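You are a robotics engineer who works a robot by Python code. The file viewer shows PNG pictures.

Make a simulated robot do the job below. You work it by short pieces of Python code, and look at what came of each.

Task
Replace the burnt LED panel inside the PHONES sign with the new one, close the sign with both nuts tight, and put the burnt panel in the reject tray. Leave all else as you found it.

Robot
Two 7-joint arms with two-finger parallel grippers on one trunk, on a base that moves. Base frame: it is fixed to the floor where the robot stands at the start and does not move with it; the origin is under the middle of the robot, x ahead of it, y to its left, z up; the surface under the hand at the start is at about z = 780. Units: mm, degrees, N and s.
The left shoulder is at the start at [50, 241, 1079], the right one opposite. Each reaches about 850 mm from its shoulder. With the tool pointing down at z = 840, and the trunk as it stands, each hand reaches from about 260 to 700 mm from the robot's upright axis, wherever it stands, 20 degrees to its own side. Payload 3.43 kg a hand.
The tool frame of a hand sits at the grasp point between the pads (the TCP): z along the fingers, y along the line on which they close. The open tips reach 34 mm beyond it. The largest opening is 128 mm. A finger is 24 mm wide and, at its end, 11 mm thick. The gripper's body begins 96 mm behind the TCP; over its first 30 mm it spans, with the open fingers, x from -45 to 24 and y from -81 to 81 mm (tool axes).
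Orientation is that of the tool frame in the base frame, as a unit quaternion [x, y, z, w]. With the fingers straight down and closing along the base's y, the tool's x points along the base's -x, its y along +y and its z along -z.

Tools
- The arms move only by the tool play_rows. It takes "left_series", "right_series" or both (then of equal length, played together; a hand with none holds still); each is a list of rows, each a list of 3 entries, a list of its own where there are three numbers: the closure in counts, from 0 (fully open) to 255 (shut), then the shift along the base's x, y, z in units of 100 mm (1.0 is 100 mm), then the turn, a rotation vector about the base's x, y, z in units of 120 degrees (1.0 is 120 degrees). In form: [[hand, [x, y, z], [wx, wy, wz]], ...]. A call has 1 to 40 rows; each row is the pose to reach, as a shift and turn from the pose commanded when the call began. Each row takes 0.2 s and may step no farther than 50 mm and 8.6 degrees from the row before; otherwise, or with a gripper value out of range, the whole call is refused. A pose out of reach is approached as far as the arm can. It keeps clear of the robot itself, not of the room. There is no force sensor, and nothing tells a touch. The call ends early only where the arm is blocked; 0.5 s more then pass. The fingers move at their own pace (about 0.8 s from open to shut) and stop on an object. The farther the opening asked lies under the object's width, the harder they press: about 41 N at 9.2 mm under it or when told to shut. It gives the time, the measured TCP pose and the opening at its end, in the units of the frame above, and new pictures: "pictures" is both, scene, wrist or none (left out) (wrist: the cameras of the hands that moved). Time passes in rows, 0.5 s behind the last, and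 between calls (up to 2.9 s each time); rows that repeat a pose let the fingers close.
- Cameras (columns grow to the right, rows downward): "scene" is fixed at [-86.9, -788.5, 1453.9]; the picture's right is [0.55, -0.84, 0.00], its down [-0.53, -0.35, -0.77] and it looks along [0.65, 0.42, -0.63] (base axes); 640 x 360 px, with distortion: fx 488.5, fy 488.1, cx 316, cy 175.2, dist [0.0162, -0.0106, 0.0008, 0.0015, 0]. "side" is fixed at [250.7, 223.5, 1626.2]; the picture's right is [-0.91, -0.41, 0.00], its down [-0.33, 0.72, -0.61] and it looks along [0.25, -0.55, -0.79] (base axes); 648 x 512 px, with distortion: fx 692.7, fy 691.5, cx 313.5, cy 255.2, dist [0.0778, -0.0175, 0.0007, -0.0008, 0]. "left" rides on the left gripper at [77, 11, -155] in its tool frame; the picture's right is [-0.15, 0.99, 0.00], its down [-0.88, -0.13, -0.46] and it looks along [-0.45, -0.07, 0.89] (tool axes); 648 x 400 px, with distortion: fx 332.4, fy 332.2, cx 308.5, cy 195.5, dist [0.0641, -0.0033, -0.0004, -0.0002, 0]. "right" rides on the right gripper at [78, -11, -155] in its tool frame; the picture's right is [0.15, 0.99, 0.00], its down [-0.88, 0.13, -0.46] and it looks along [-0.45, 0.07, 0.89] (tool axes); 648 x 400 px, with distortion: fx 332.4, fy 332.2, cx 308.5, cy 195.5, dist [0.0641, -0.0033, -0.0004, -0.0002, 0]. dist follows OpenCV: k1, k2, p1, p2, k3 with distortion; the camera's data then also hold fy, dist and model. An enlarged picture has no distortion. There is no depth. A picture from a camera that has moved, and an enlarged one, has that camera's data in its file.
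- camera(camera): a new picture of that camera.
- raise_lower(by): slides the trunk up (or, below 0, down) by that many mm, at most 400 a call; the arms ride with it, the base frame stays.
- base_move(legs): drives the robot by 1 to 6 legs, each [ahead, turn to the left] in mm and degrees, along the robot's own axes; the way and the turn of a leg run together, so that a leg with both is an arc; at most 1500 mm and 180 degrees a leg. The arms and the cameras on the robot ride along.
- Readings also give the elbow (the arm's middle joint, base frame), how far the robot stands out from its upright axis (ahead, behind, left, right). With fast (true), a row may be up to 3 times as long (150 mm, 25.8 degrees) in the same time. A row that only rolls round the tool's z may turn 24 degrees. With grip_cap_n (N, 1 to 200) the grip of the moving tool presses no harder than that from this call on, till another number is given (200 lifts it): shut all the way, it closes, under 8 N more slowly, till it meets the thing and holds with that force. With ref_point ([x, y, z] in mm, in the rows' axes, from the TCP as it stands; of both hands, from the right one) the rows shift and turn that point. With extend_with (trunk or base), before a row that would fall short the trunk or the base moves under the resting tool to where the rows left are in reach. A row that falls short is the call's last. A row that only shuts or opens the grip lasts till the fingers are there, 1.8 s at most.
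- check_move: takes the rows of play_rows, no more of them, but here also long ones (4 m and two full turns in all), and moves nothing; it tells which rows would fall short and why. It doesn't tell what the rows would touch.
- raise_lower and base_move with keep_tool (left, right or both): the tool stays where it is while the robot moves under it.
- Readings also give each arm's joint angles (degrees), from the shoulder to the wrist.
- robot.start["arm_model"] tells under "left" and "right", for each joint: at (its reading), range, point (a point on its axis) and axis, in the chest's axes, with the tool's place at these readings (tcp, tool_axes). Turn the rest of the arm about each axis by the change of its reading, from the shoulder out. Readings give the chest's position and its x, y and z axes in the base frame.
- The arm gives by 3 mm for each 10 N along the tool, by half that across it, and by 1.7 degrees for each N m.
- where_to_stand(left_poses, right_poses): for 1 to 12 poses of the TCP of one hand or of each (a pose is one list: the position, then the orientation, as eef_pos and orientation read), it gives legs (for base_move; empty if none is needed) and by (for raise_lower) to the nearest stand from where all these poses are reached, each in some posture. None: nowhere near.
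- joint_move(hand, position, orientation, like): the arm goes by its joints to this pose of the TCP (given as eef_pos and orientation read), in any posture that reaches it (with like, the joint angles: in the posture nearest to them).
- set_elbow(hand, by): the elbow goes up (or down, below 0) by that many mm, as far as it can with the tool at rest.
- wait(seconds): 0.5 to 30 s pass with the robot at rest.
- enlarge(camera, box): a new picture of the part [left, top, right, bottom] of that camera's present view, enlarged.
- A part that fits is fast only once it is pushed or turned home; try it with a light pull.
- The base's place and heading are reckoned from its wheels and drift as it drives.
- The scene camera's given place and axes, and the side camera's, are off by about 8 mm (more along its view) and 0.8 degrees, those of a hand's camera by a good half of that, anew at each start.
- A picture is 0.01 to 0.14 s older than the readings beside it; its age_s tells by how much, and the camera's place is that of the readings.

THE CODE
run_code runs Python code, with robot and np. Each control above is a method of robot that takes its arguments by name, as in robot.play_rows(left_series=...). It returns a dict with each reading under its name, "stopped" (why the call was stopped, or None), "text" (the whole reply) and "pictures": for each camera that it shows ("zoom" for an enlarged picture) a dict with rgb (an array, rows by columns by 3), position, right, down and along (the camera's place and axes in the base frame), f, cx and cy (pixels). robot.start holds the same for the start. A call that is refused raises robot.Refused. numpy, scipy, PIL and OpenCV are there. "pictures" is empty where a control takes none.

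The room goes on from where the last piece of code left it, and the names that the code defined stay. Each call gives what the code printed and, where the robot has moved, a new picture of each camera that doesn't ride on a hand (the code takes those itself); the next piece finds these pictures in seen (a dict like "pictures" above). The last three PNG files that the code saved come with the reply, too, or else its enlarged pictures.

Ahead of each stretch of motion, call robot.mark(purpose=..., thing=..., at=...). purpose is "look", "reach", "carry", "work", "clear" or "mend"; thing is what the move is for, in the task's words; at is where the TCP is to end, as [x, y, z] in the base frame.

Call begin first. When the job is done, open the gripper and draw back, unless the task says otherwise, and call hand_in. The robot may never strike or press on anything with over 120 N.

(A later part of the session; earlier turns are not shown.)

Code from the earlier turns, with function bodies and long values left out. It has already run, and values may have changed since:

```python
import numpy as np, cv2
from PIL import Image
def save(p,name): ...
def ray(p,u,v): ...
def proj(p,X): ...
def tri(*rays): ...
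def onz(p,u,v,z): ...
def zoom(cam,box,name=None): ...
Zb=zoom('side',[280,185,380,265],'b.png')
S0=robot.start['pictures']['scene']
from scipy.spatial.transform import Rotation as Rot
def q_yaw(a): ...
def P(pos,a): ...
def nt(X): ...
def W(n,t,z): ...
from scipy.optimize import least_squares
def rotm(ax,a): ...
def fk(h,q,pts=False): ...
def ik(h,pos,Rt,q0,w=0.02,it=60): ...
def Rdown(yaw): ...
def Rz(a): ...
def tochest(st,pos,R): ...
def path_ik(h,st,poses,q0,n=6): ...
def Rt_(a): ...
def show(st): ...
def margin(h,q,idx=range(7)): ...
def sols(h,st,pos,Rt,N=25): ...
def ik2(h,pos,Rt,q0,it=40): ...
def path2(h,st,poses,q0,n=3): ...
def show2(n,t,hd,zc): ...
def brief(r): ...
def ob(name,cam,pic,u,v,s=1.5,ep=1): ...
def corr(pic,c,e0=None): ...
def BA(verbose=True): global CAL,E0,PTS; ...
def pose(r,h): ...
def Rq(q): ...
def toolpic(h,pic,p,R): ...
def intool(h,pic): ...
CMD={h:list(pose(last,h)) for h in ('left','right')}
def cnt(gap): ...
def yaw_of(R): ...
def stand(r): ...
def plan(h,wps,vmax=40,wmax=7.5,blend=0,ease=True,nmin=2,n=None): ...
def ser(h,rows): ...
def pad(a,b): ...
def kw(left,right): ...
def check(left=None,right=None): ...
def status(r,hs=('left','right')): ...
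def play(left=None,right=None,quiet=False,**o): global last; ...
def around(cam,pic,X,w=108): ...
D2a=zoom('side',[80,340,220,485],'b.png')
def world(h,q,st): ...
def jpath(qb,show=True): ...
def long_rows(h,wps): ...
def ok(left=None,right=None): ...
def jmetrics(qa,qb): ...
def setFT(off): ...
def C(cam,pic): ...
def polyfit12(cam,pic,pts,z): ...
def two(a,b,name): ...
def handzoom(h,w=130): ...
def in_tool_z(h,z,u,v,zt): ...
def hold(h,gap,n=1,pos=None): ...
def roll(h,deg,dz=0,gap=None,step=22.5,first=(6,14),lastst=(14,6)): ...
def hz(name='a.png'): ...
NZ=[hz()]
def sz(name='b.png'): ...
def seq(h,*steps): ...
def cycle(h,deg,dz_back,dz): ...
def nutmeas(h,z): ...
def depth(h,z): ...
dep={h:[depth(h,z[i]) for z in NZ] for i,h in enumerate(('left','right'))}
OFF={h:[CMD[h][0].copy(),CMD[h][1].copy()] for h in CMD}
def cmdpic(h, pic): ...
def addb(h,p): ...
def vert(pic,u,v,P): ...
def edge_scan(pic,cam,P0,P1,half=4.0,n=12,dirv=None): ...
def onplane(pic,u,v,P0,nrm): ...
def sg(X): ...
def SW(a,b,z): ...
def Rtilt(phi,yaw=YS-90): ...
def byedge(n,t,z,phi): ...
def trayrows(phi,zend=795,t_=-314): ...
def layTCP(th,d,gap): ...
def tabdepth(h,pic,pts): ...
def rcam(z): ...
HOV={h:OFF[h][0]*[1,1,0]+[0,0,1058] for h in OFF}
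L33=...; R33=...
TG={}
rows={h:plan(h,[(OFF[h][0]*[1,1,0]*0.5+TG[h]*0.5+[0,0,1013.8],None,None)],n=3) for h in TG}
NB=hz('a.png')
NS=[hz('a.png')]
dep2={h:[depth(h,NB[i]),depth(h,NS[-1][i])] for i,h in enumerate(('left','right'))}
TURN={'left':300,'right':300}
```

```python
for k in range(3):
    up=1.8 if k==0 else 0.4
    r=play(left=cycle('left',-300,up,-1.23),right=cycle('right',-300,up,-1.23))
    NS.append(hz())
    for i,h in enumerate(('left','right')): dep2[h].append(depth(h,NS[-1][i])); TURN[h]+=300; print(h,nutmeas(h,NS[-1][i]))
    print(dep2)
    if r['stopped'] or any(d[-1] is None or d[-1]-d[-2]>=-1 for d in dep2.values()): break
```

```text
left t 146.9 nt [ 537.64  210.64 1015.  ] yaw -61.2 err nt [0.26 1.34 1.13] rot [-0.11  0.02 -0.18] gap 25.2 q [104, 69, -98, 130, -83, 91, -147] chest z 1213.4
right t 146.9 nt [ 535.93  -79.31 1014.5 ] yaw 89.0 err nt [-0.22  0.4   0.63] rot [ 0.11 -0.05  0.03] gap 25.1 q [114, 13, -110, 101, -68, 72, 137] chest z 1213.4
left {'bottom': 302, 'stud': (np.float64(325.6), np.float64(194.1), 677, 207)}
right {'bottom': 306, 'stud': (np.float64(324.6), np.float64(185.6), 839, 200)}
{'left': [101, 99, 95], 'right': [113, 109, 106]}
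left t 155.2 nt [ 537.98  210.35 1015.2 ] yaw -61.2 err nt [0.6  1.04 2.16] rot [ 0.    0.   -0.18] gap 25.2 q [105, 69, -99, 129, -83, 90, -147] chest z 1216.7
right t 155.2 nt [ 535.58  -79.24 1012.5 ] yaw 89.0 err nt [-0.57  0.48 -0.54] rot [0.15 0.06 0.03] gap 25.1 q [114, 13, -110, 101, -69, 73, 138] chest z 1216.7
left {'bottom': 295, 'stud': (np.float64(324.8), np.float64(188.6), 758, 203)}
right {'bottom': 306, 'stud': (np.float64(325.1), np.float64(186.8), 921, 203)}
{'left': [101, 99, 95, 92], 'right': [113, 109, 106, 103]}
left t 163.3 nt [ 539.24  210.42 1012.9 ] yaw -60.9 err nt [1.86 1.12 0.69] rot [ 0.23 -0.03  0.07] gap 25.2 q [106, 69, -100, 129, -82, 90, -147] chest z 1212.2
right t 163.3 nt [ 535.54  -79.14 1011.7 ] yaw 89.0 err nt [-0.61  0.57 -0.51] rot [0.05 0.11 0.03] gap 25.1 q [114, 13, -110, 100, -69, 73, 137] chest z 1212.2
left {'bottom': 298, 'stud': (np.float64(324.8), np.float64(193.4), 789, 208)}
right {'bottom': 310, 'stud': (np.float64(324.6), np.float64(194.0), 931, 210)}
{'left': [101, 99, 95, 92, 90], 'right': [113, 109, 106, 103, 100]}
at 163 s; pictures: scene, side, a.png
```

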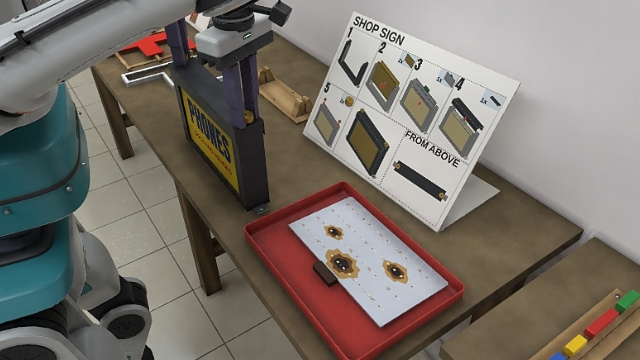

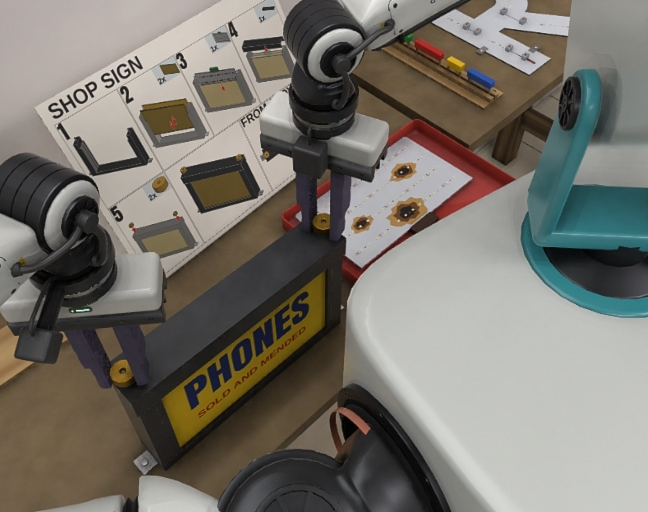

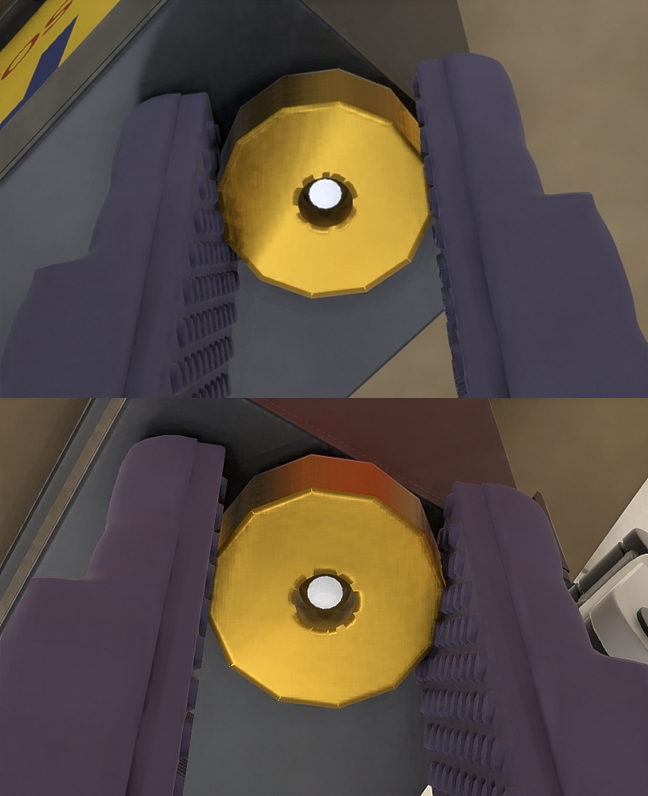

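```python
def lastcycle(h):
    return seq(h,lambda h:hold(h,38),lambda h:roll(h,300,0.4,step=23.5,first=(9,18),lastst=(18,9,3)),lambda h:hold(h,0),lambda h:roll(h,-220,-0.9,step=23.5,first=(9,18),lastst=(14,7)))
r=play(left=lastcycle('left'),right=lastcycle('right'))
NT0=hz('a.png')
def nutangle(h,z):
    # phase of the 12 corners of the nut's top face in the tool frame, from its lower outline
    hsv=cv2.cvtColor(z['rgb'],cv2.COLOR_RGB2HSV)
    gold=((hsv[...,0]>10)&(hsv[...,0]<35)&(hsv[...,1]>120)&(hsv[...,2]>45)).astype(np.uint8)
    n,lab,stt,cen=cv2.connectedComponentsWithStats(gold); k=1+np.argmax(stt[1:,4]); m=(lab==k)
    x,y,w,hh,a=stt[k]; xs=np.arange(x+int(w*0.1),x+int(w*0.9)); ys=np.array([np.nonzero(m[:,u])[0].max() for u in xs])
    c=C(h,intool(h,z)); P=np.array([(lambda o,d:o+d*(20.8-o[2])/d[2])(*ray(c,u,v+0.5)) for u,v in zip(xs,ys)])[:,:2]
    best=None
    for ph in np.arange(0,30,5.):
        def f(p):
            q=P-p[:2]; an=np.degrees(np.arctan2(q[:,1],q[:,0]))-p[3]; return np.linalg.norm(q,axis=1)*np.cos(np.radians((an+15)%30-15))-p[2]
        s=least_squares(f,[0.5,0,12.8,ph],loss='soft_l1',f_scale=0.1)
        if best is None or s.cost<best.cost: best=s
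    return round((best.x[3]+15)%30-15,1),np.round(best.x[:3],2)
for i,h in enumerate(('left','right')): TURN[h]+=220; print(h,depth(h,NT0[i]),[nutangle(h,z[i]) for z in (NZ[0],NZ[1],NS[-1],NT0)])
```

```text
left t 170.9 nt [ 537.63  209.34 1012.2 ] yaw 18.8 err nt [0.25 0.04 0.49] rot [ 0.2   0.12 -0.24] gap 25.2 q [108, 68, -102, 129, -82, 90, -67] chest z 1209.9
right t 170.9 nt [ 535.32  -79.67 1011.7 ] yaw 168.7 err nt [-0.83  0.05 -0.01] rot [-0.07  0.22 -0.25] gap 25.1 q [108, 15, -103, 101, -74, 80, 60] chest z 1209.9
left 88 [(np.float64(0.5), array([ 0.01, -0.04, 12.98])), (np.float64(0.7), array([ 0.04, -0.03, 13.02])), (np.float64(0.8), array([ 0.5 , -0.09, 13.02])), (np.float64(1.0), array([ 0.72, -0.05, 13.02]))]
right 99 [(np.float64(1.1), array([-0.61, -0.03, 13.11])), (np.float64(1.0), array([-0.61, -0.02, 13.09])), (np.float64(-0.3), array([ 0.32,  0.02, 13.16])), (np.float64(-0.2), array([ 0.36, -0.07, 13.12]))]
at 171 s; pictures: scene, side, a.png
```

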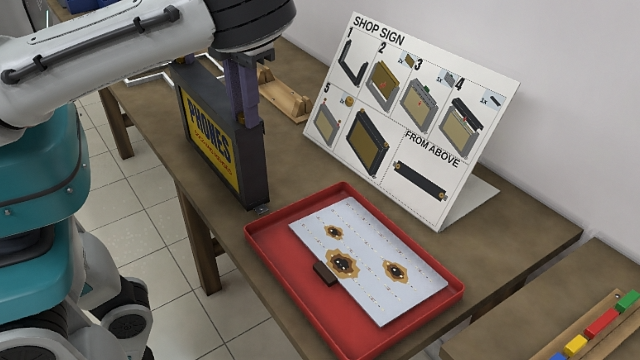

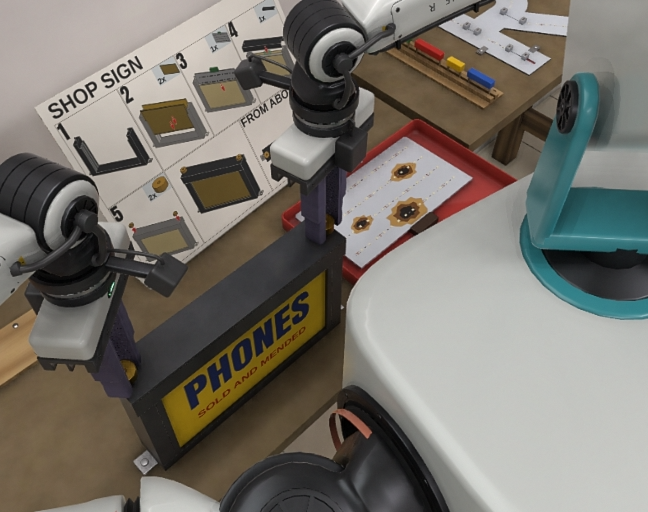

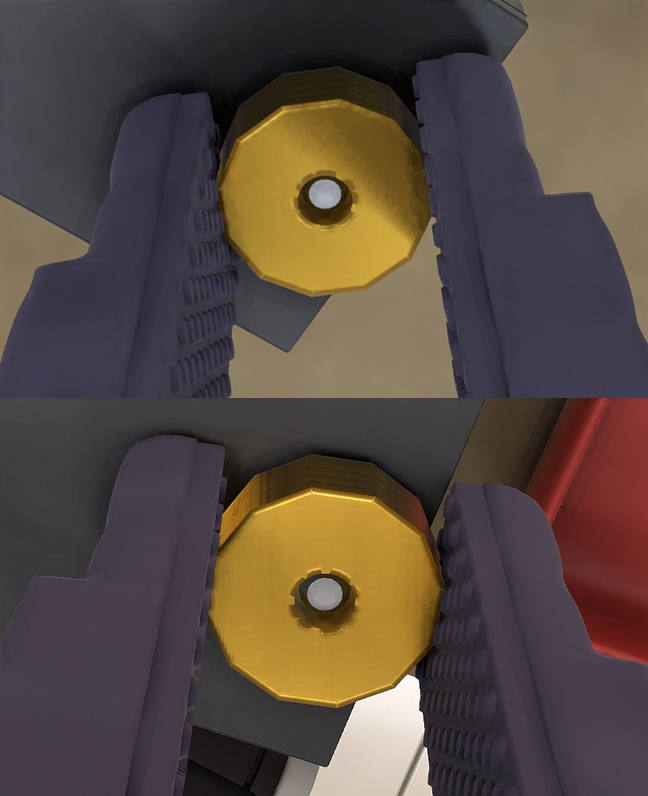

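```python
base={h:nutangle(h,NT0[i])[0] for i,h in enumerate(('left','right'))}
active={'left':True,'right':True}
def yawerr(r,h): return np.degrees(Rot.from_matrix(pose(r,h)[1]@CMD[h][1].T).as_rotvec())[2]
for k in range(4):
    rows={h:roll(h,-20,-0.05) for h in active if active[h]}
    if not rows: break
    r=play(**rows,quiet=True); Z=hz('a.png')
    for i,h in enumerate(('left','right')):
        if h not in rows: continue
        TURN[h]+=20; a=nutangle(h,Z[i]); sl=(a[0]-base[h]+15)%30-15; ye=yawerr(r,h)
        print(h,TURN[h],'yaw err %.2f'%ye,'slip %.1f'%sl,'gap',r[h+'_finger_gap'],'depth',depth(h,Z[i]),'j7',r[h+'_joint angles'][6])
        if abs(sl)>2.5 or ye>0.8 or r['stopped']: active[h]=False
```

```text
left 1440 yaw err -0.03 slip -0.1 gap 25.2 depth 89 j7 -87.0
right 1440 yaw err 0.15 slip 0.0 gap 25.1 depth 98 j7 79.2
left 1460 yaw err 0.13 slip -0.3 gap 25.2 depth 91 j7 -106.9
right 1460 yaw err 0.18 slip 0.1 gap 25.1 depth 98 j7 98.5
left 1480 yaw err 0.04 slip -0.6 gap 25.2 depth 88 j7 -126.8
right 1480 yaw err 0.12 slip 0.0 gap 25.1 depth 98 j7 118.1
left 1500 yaw err 0.17 slip -0.5 gap 25.2 depth 87 j7 -146.7
right 1500 yaw err 0.27 slip 0.1 gap 25.1 depth 97 j7 137.4
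at 175 s; pictures: scene, side, a.png
```

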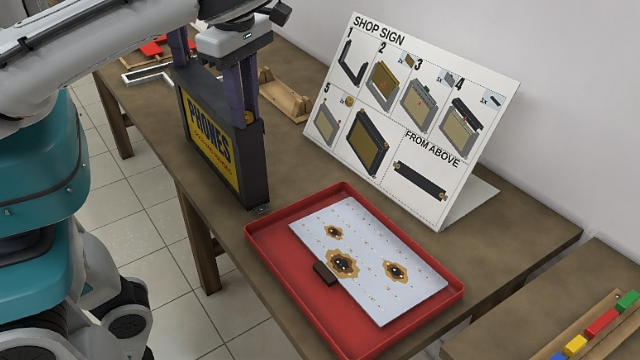

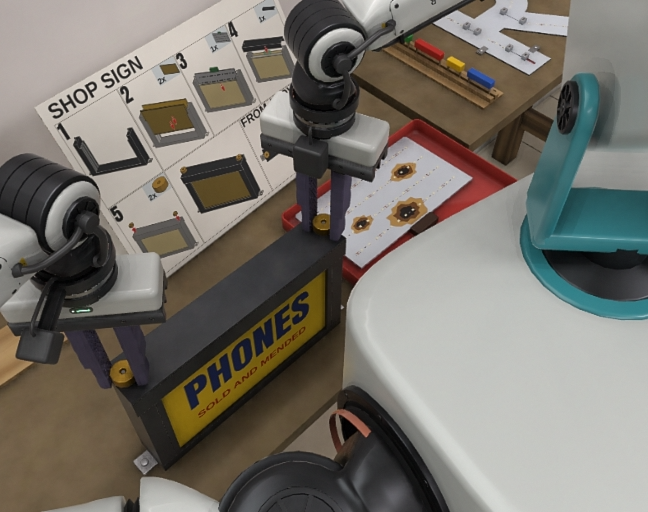

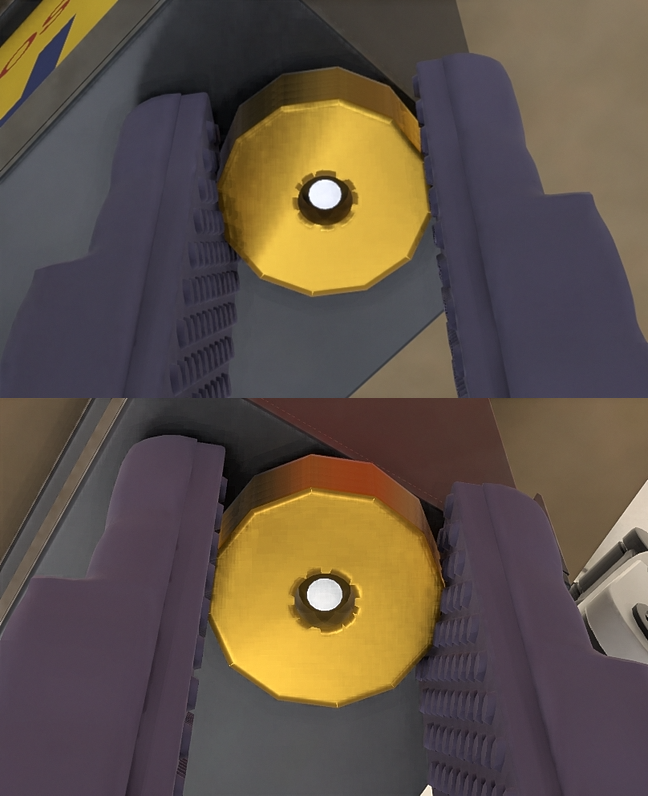

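```python
def step(deg,hs):
    rows={h:roll(h,-deg,-0.03) for h in hs}
    o,t=ok(**rows)
    if not o: print(t); return None
    r=play(**rows,quiet=True); Z=hz('a.png')
    for i,h in enumerate(('left','right')):
        if h not in rows: continue
        TURN[h]+=deg; a=nutangle(h,Z[i]); sl=(a[0]-base[h]+15)%30-15; ye=yawerr(r,h)
        print(h,TURN[h],'yaw err %.2f'%ye,'slip %.1f'%sl,'gap',r[h+'_finger_gap'],'depth',depth(h,Z[i]),'j7',r[h+'_joint angles'][6])
        if abs(sl)>2.5 or ye>0.8 or r['stopped']: active[h]=False
    return r
r=step(18,['left','right'])
```

```text
left 1518 yaw err 0.28 slip -0.6 gap 25.2 depth 87 j7 -164.6
right 1518 yaw err 0.20 slip -0.1 gap 25.1 depth 97 j7 154.7
at 176 s; pictures: scene, side, a.png
```

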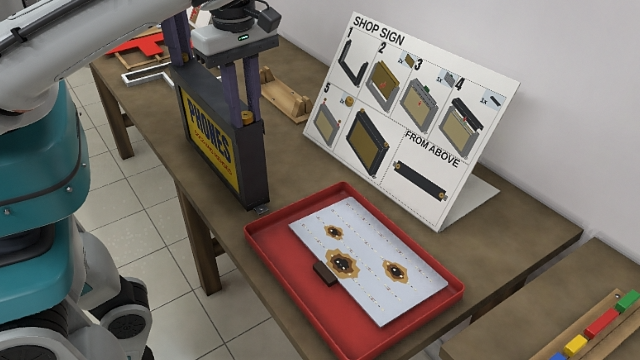

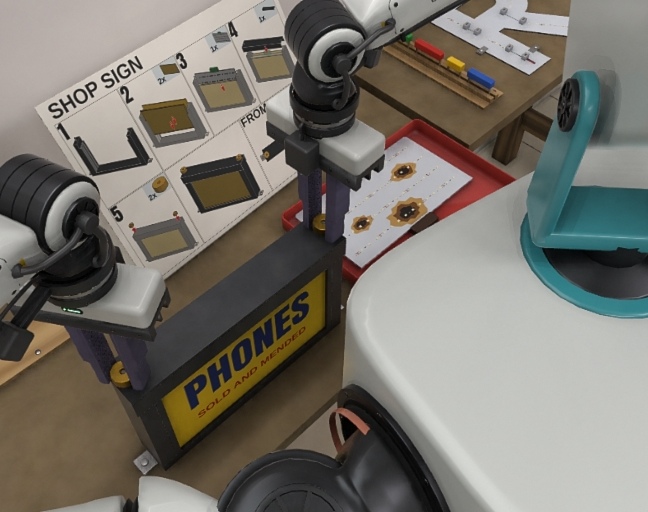

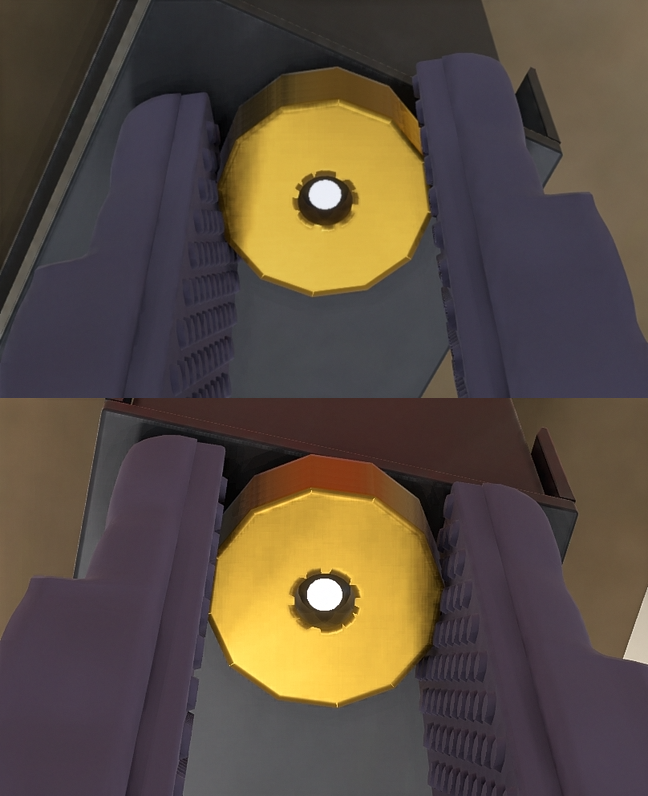

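```python
def regrip(h,deg): return seq(h,lambda h:hold(h,38),lambda h:roll(h,deg,0.2,step=23.5,first=(9,18),lastst=(18,9,3)),lambda h:hold(h,0))
r=play(left=regrip('left',180),right=regrip('right',180)); Z=hz('a.png')
print({h:nutangle(h,Z[i]) for i,h in enumerate(('left','right'))},base)
base={h:nutangle(h,Z[i])[0] for i,h in enumerate(('left','right'))}
for k in range(4):
    hs=[h for h in active if active[h]]
    if not hs or step(20,hs) is None: break
```

```text
left t 179.5 nt [ 537.24  208.97 1012.6 ] yaw 101.2 err nt [-0.14 -0.34  0.92] rot [0.  0.  0.2] gap 25.2 q [109, 68, -103, 130, -82, 89, 15] chest z 1211.0
right t 179.5 nt [ 535.62  -79.33 1012.2 ] yaw -109.0 err nt [-0.53  0.38  0.52] rot [-0.    0.    0.04] gap 25.1 q [102, 16, -97, 101, -79, 84, -21] chest z 1211.0
{'left': (np.float64(0.4), array([ 0.33, -0.07, 12.97])), 'right': (np.float64(-0.5), array([-0.14, -0.15, 13.04]))} {'left': np.float64(1.0), 'right': np.float64(-0.2)}
left 1538 yaw err 0.24 slip -0.6 gap 25.2 depth 87 j7 -4.8
right 1538 yaw err 0.44 slip 0.1 gap 25.1 depth 97 j7 -1.7
left 1558 yaw err 0.44 slip -1.2 gap 25.2 depth 87 j7 -24.7
right 1558 yaw err 0.43 slip -0.9 gap 25.1 depth 98 j7 18.3
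left 1578 yaw err 0.69 slip -2.4 gap 25.2 depth 88 j7 -44.7
right 1578 yaw err 0.71 slip -2.2 gap 25.4 depth 98 j7 37.4
left 1598 yaw err 0.90 slip -3.8 gap 25.2 depth 88 j7 -64.5
right 1598 yaw err 0.62 slip -3.5 gap 25.5 depth 97 j7 57.6
at 183 s; pictures: scene, side, a.png
```

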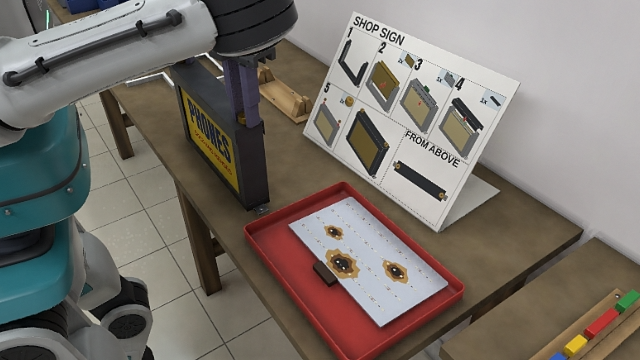

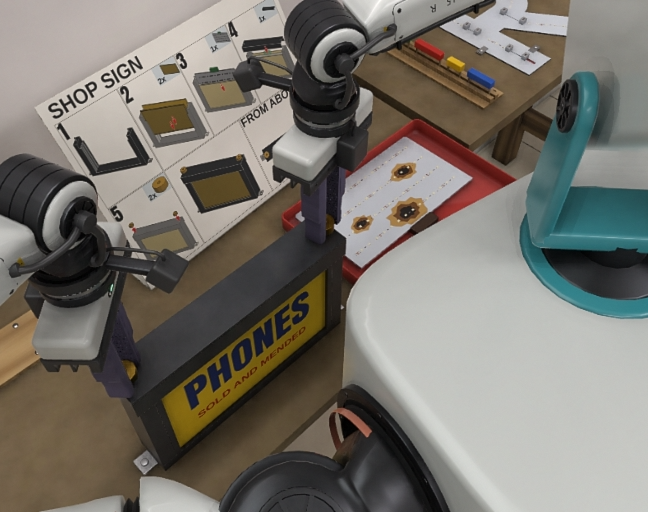

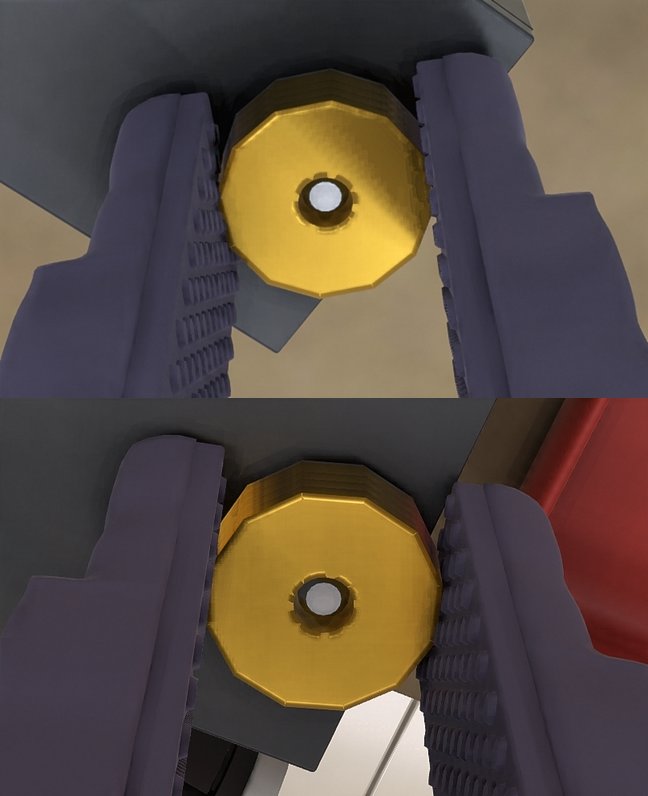

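```python
Z=hz('a.png'); prev={h:nutangle(h,Z[i])[0] for i,h in enumerate(('left','right'))}
active={'left':True,'right':True}
for k in range(5):
    rows={h:roll(h,-20,0) for h in active if active[h]}
    if not rows: break
    o,t=ok(**rows)
    if not o: print(t); break
    r=play(**rows,quiet=True); Z=hz('a.png')
    for i,h in enumerate(('left','right')):
        if h not in rows: continue
        TURN[h]+=20; a=nutangle(h,Z[i])[0]; sl=(prev[h]-a+5)%30-5; prev[h]=a; ye=yawerr(r,h)
        print(h,TURN[h],'yaw err %.2f'%ye,'slip this step %.1f'%sl,'gap',r[h+'_finger_gap'],'depth',depth(h,Z[i]),'j7',r[h+'_joint angles'][6])
        if sl>9 or ye>2.0 or r['stopped']: active[h]=False
```

```text
left 1618 yaw err 0.49 slip this step 7.1 gap 25.6 depth 88 j7 -84.7
right 1618 yaw err 0.29 slip this step 15.2 gap 25.4 depth 98 j7 77.2
left 1638 yaw err 0.36 slip this step 19.8 gap 25.3 depth 88 j7 -104.8
at 185 s; pictures: scene, side, a.png
```

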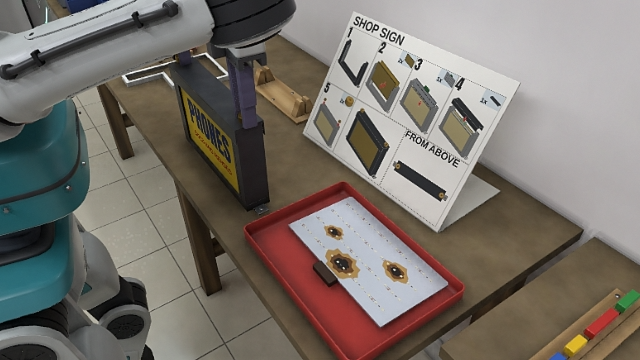

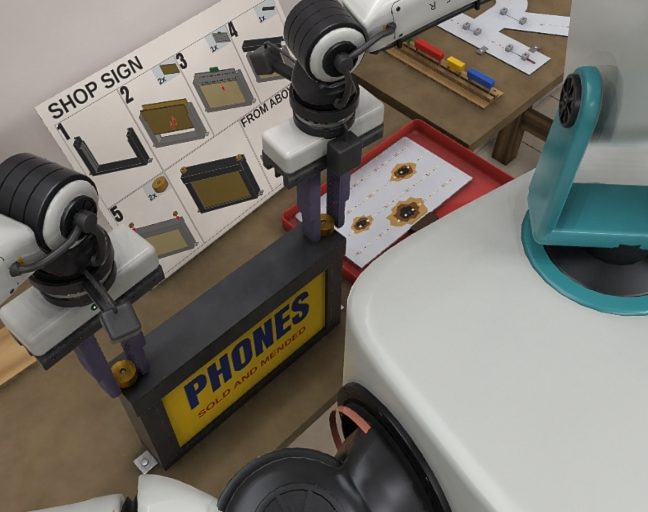

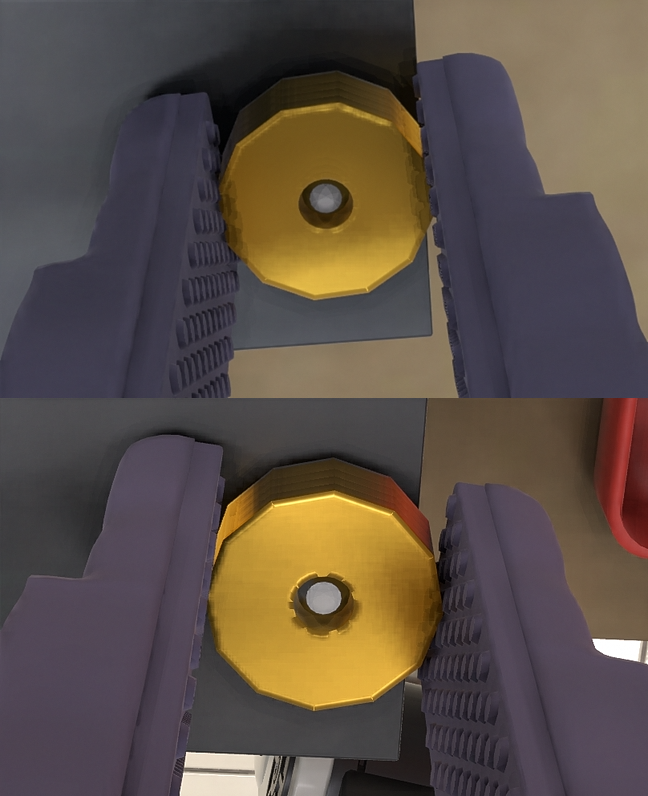

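```python
robot.mark(purpose='clear',thing='both nuts',at=[float(x) for x in W(500,-170,1120)])
r=play(left=hold('left',42),right=hold('right',42),quiet=True)
rl=plan('left',[(CMD['left'][0]+[0,0,40],None,60),(W(545,300,1120),None,128)],vmax=[22,32],blend=0.7)
rr=plan('right',[(CMD['right'][0]+[0,0,40],None,60),(W(510,-175,1120),None,128)],vmax=[22,32],blend=0.7)
o,t=ok(left=rl,right=rr); print(t)
if o:
    r=play(left=rl,right=rr,pictures='wrist'); two(r['pictures']['left'],r['pictures']['right'],'a.png')
    Fr=zoom('side',[280,185,380,265]); Fl=zoom('side',[80,340,220,485])
    Image.fromarray(np.vstack([np.hstack([D2a['rgb'],Zb['rgb']]),np.hstack([Fl['rgb'],Fr['rgb']])])).save('b.png')
    Fs=zoom('scene',[220,160,480,360],'c.png')
```

```text
every row is in reach
left t 188.1 nt [ 545.87  301.33 1121.4 ] yaw -19.2 err nt [0.87 1.33 1.4 ] rot [-0.22 -0.05 -0.23] gap 128.1 q [119, 80, -92, 120, -71, 110, -122] chest z 1212.6
right t 188.1 nt [ 509.67 -174.48 1121.  ] yaw 151.0 err nt [-0.33  0.52  1.  ] rot [ 0.01 -0.11  0.04] gap 128.0 q [119, 33, -97, 107, -64, 91, 68] chest z 1212.6
at 188 s; pictures: scene, side, a.png, b.png, c.png
```

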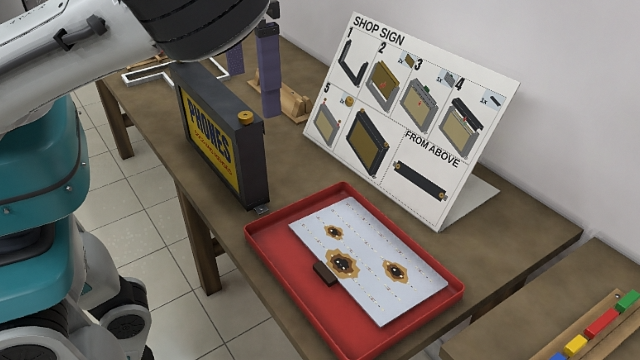

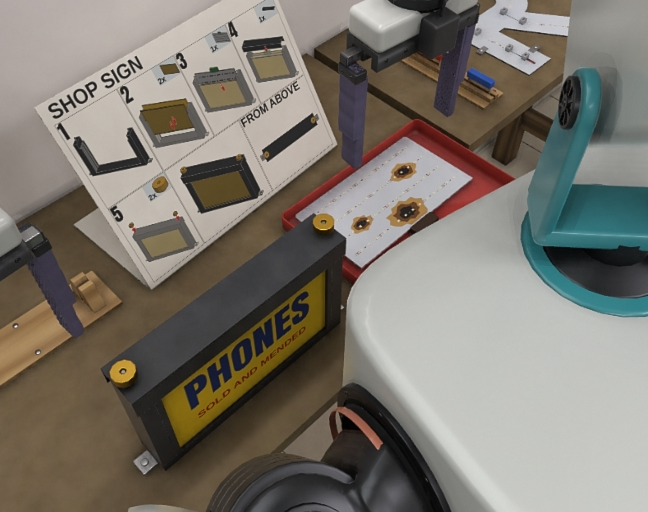

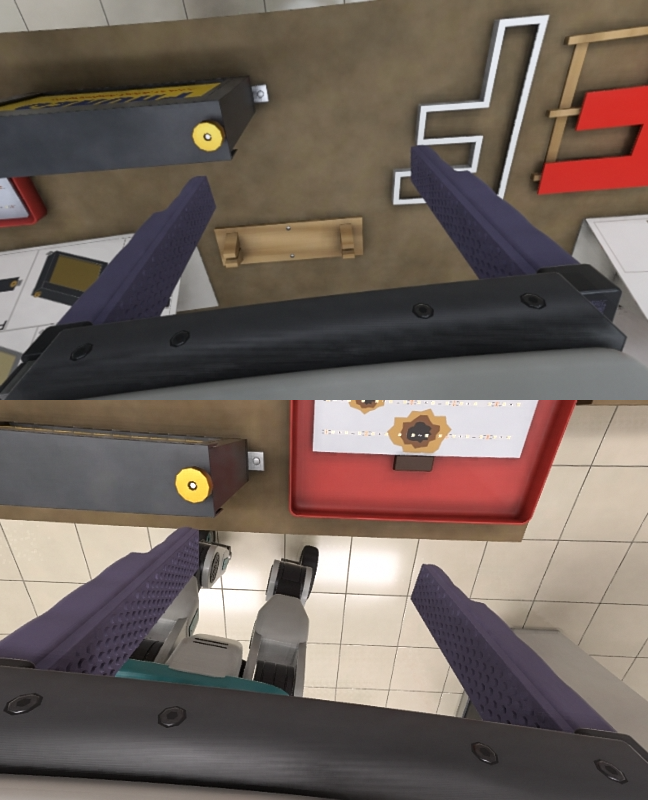

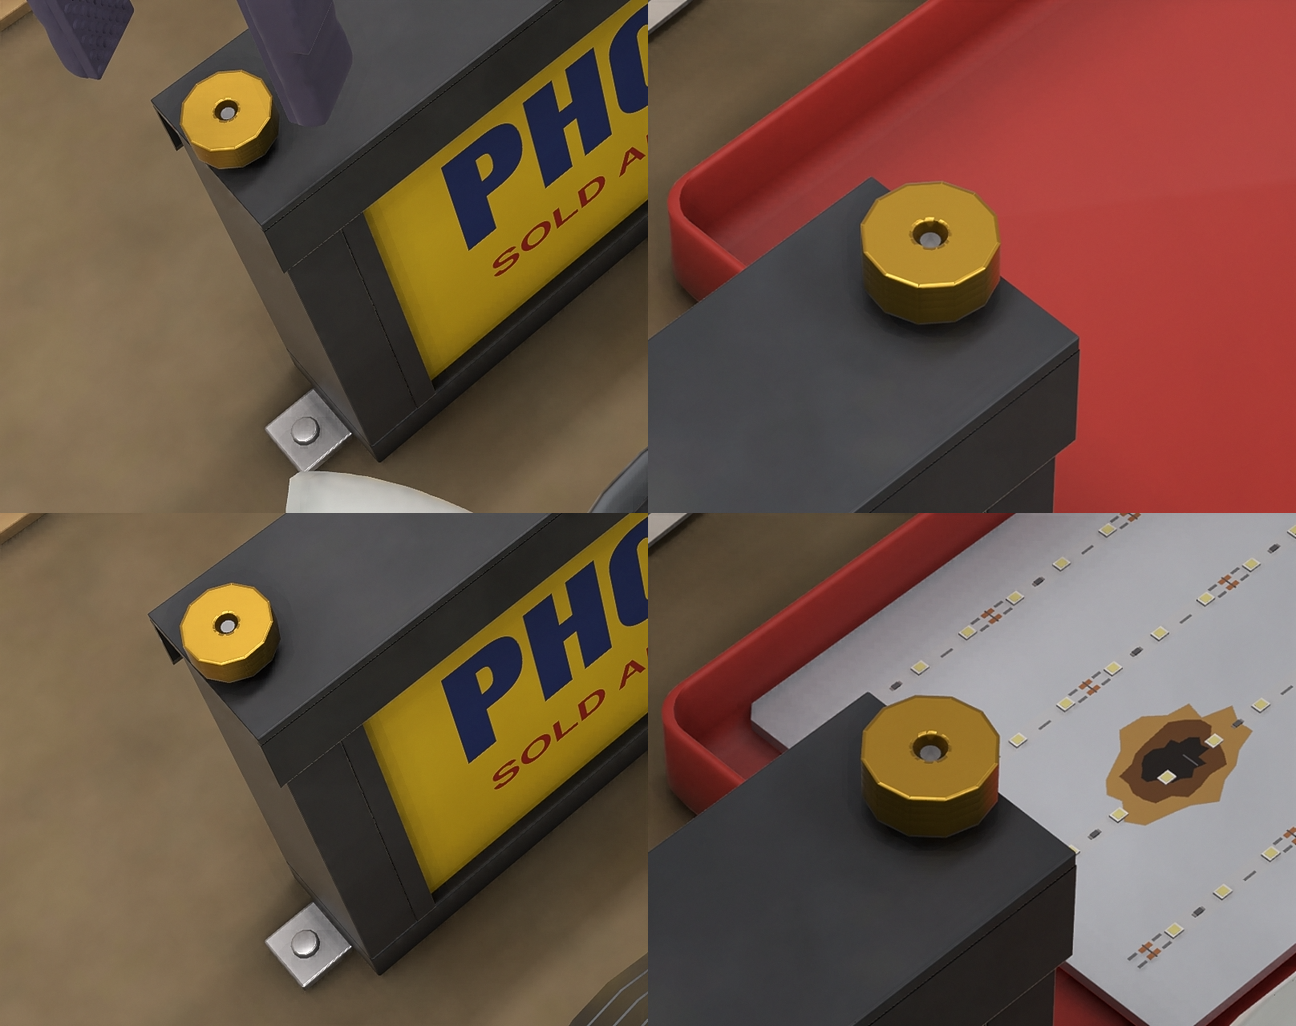

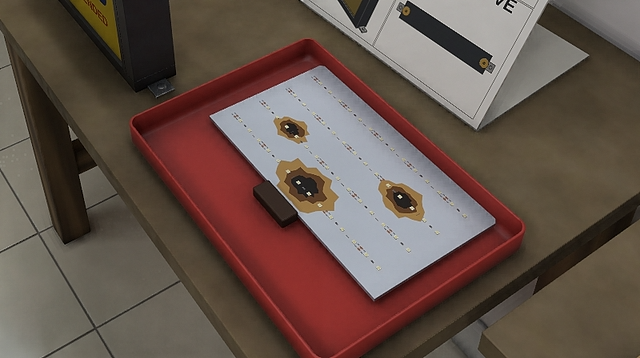

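```python
Sf=robot.camera(camera='scene')['pictures']['scene']
Image.fromarray(np.vstack([S0['rgb'],Sf['rgb']])).save('a.png')
zoom('right',[430,180,648,330],'b.png')
```

```text
at 188 s; pictures: a.png, b.png
```

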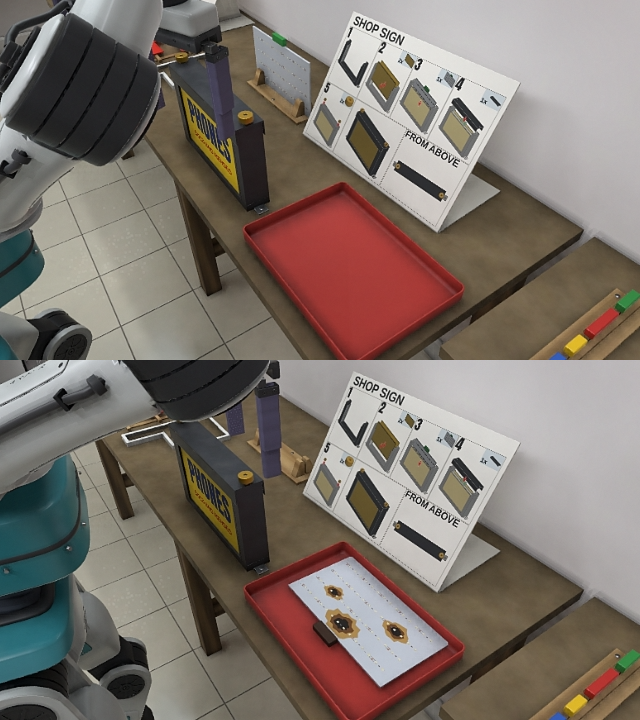

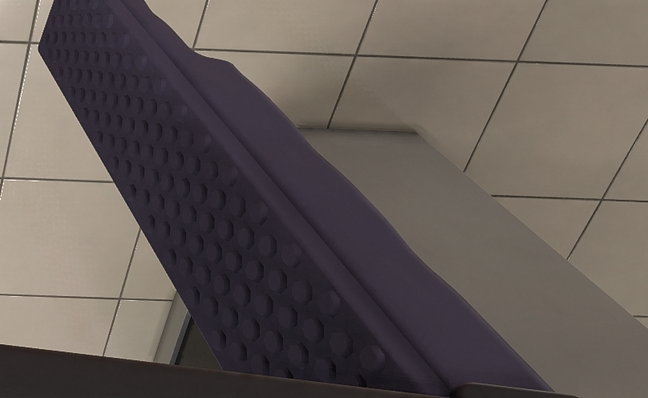

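Request:
hand_in()

```text
Handed in.
```

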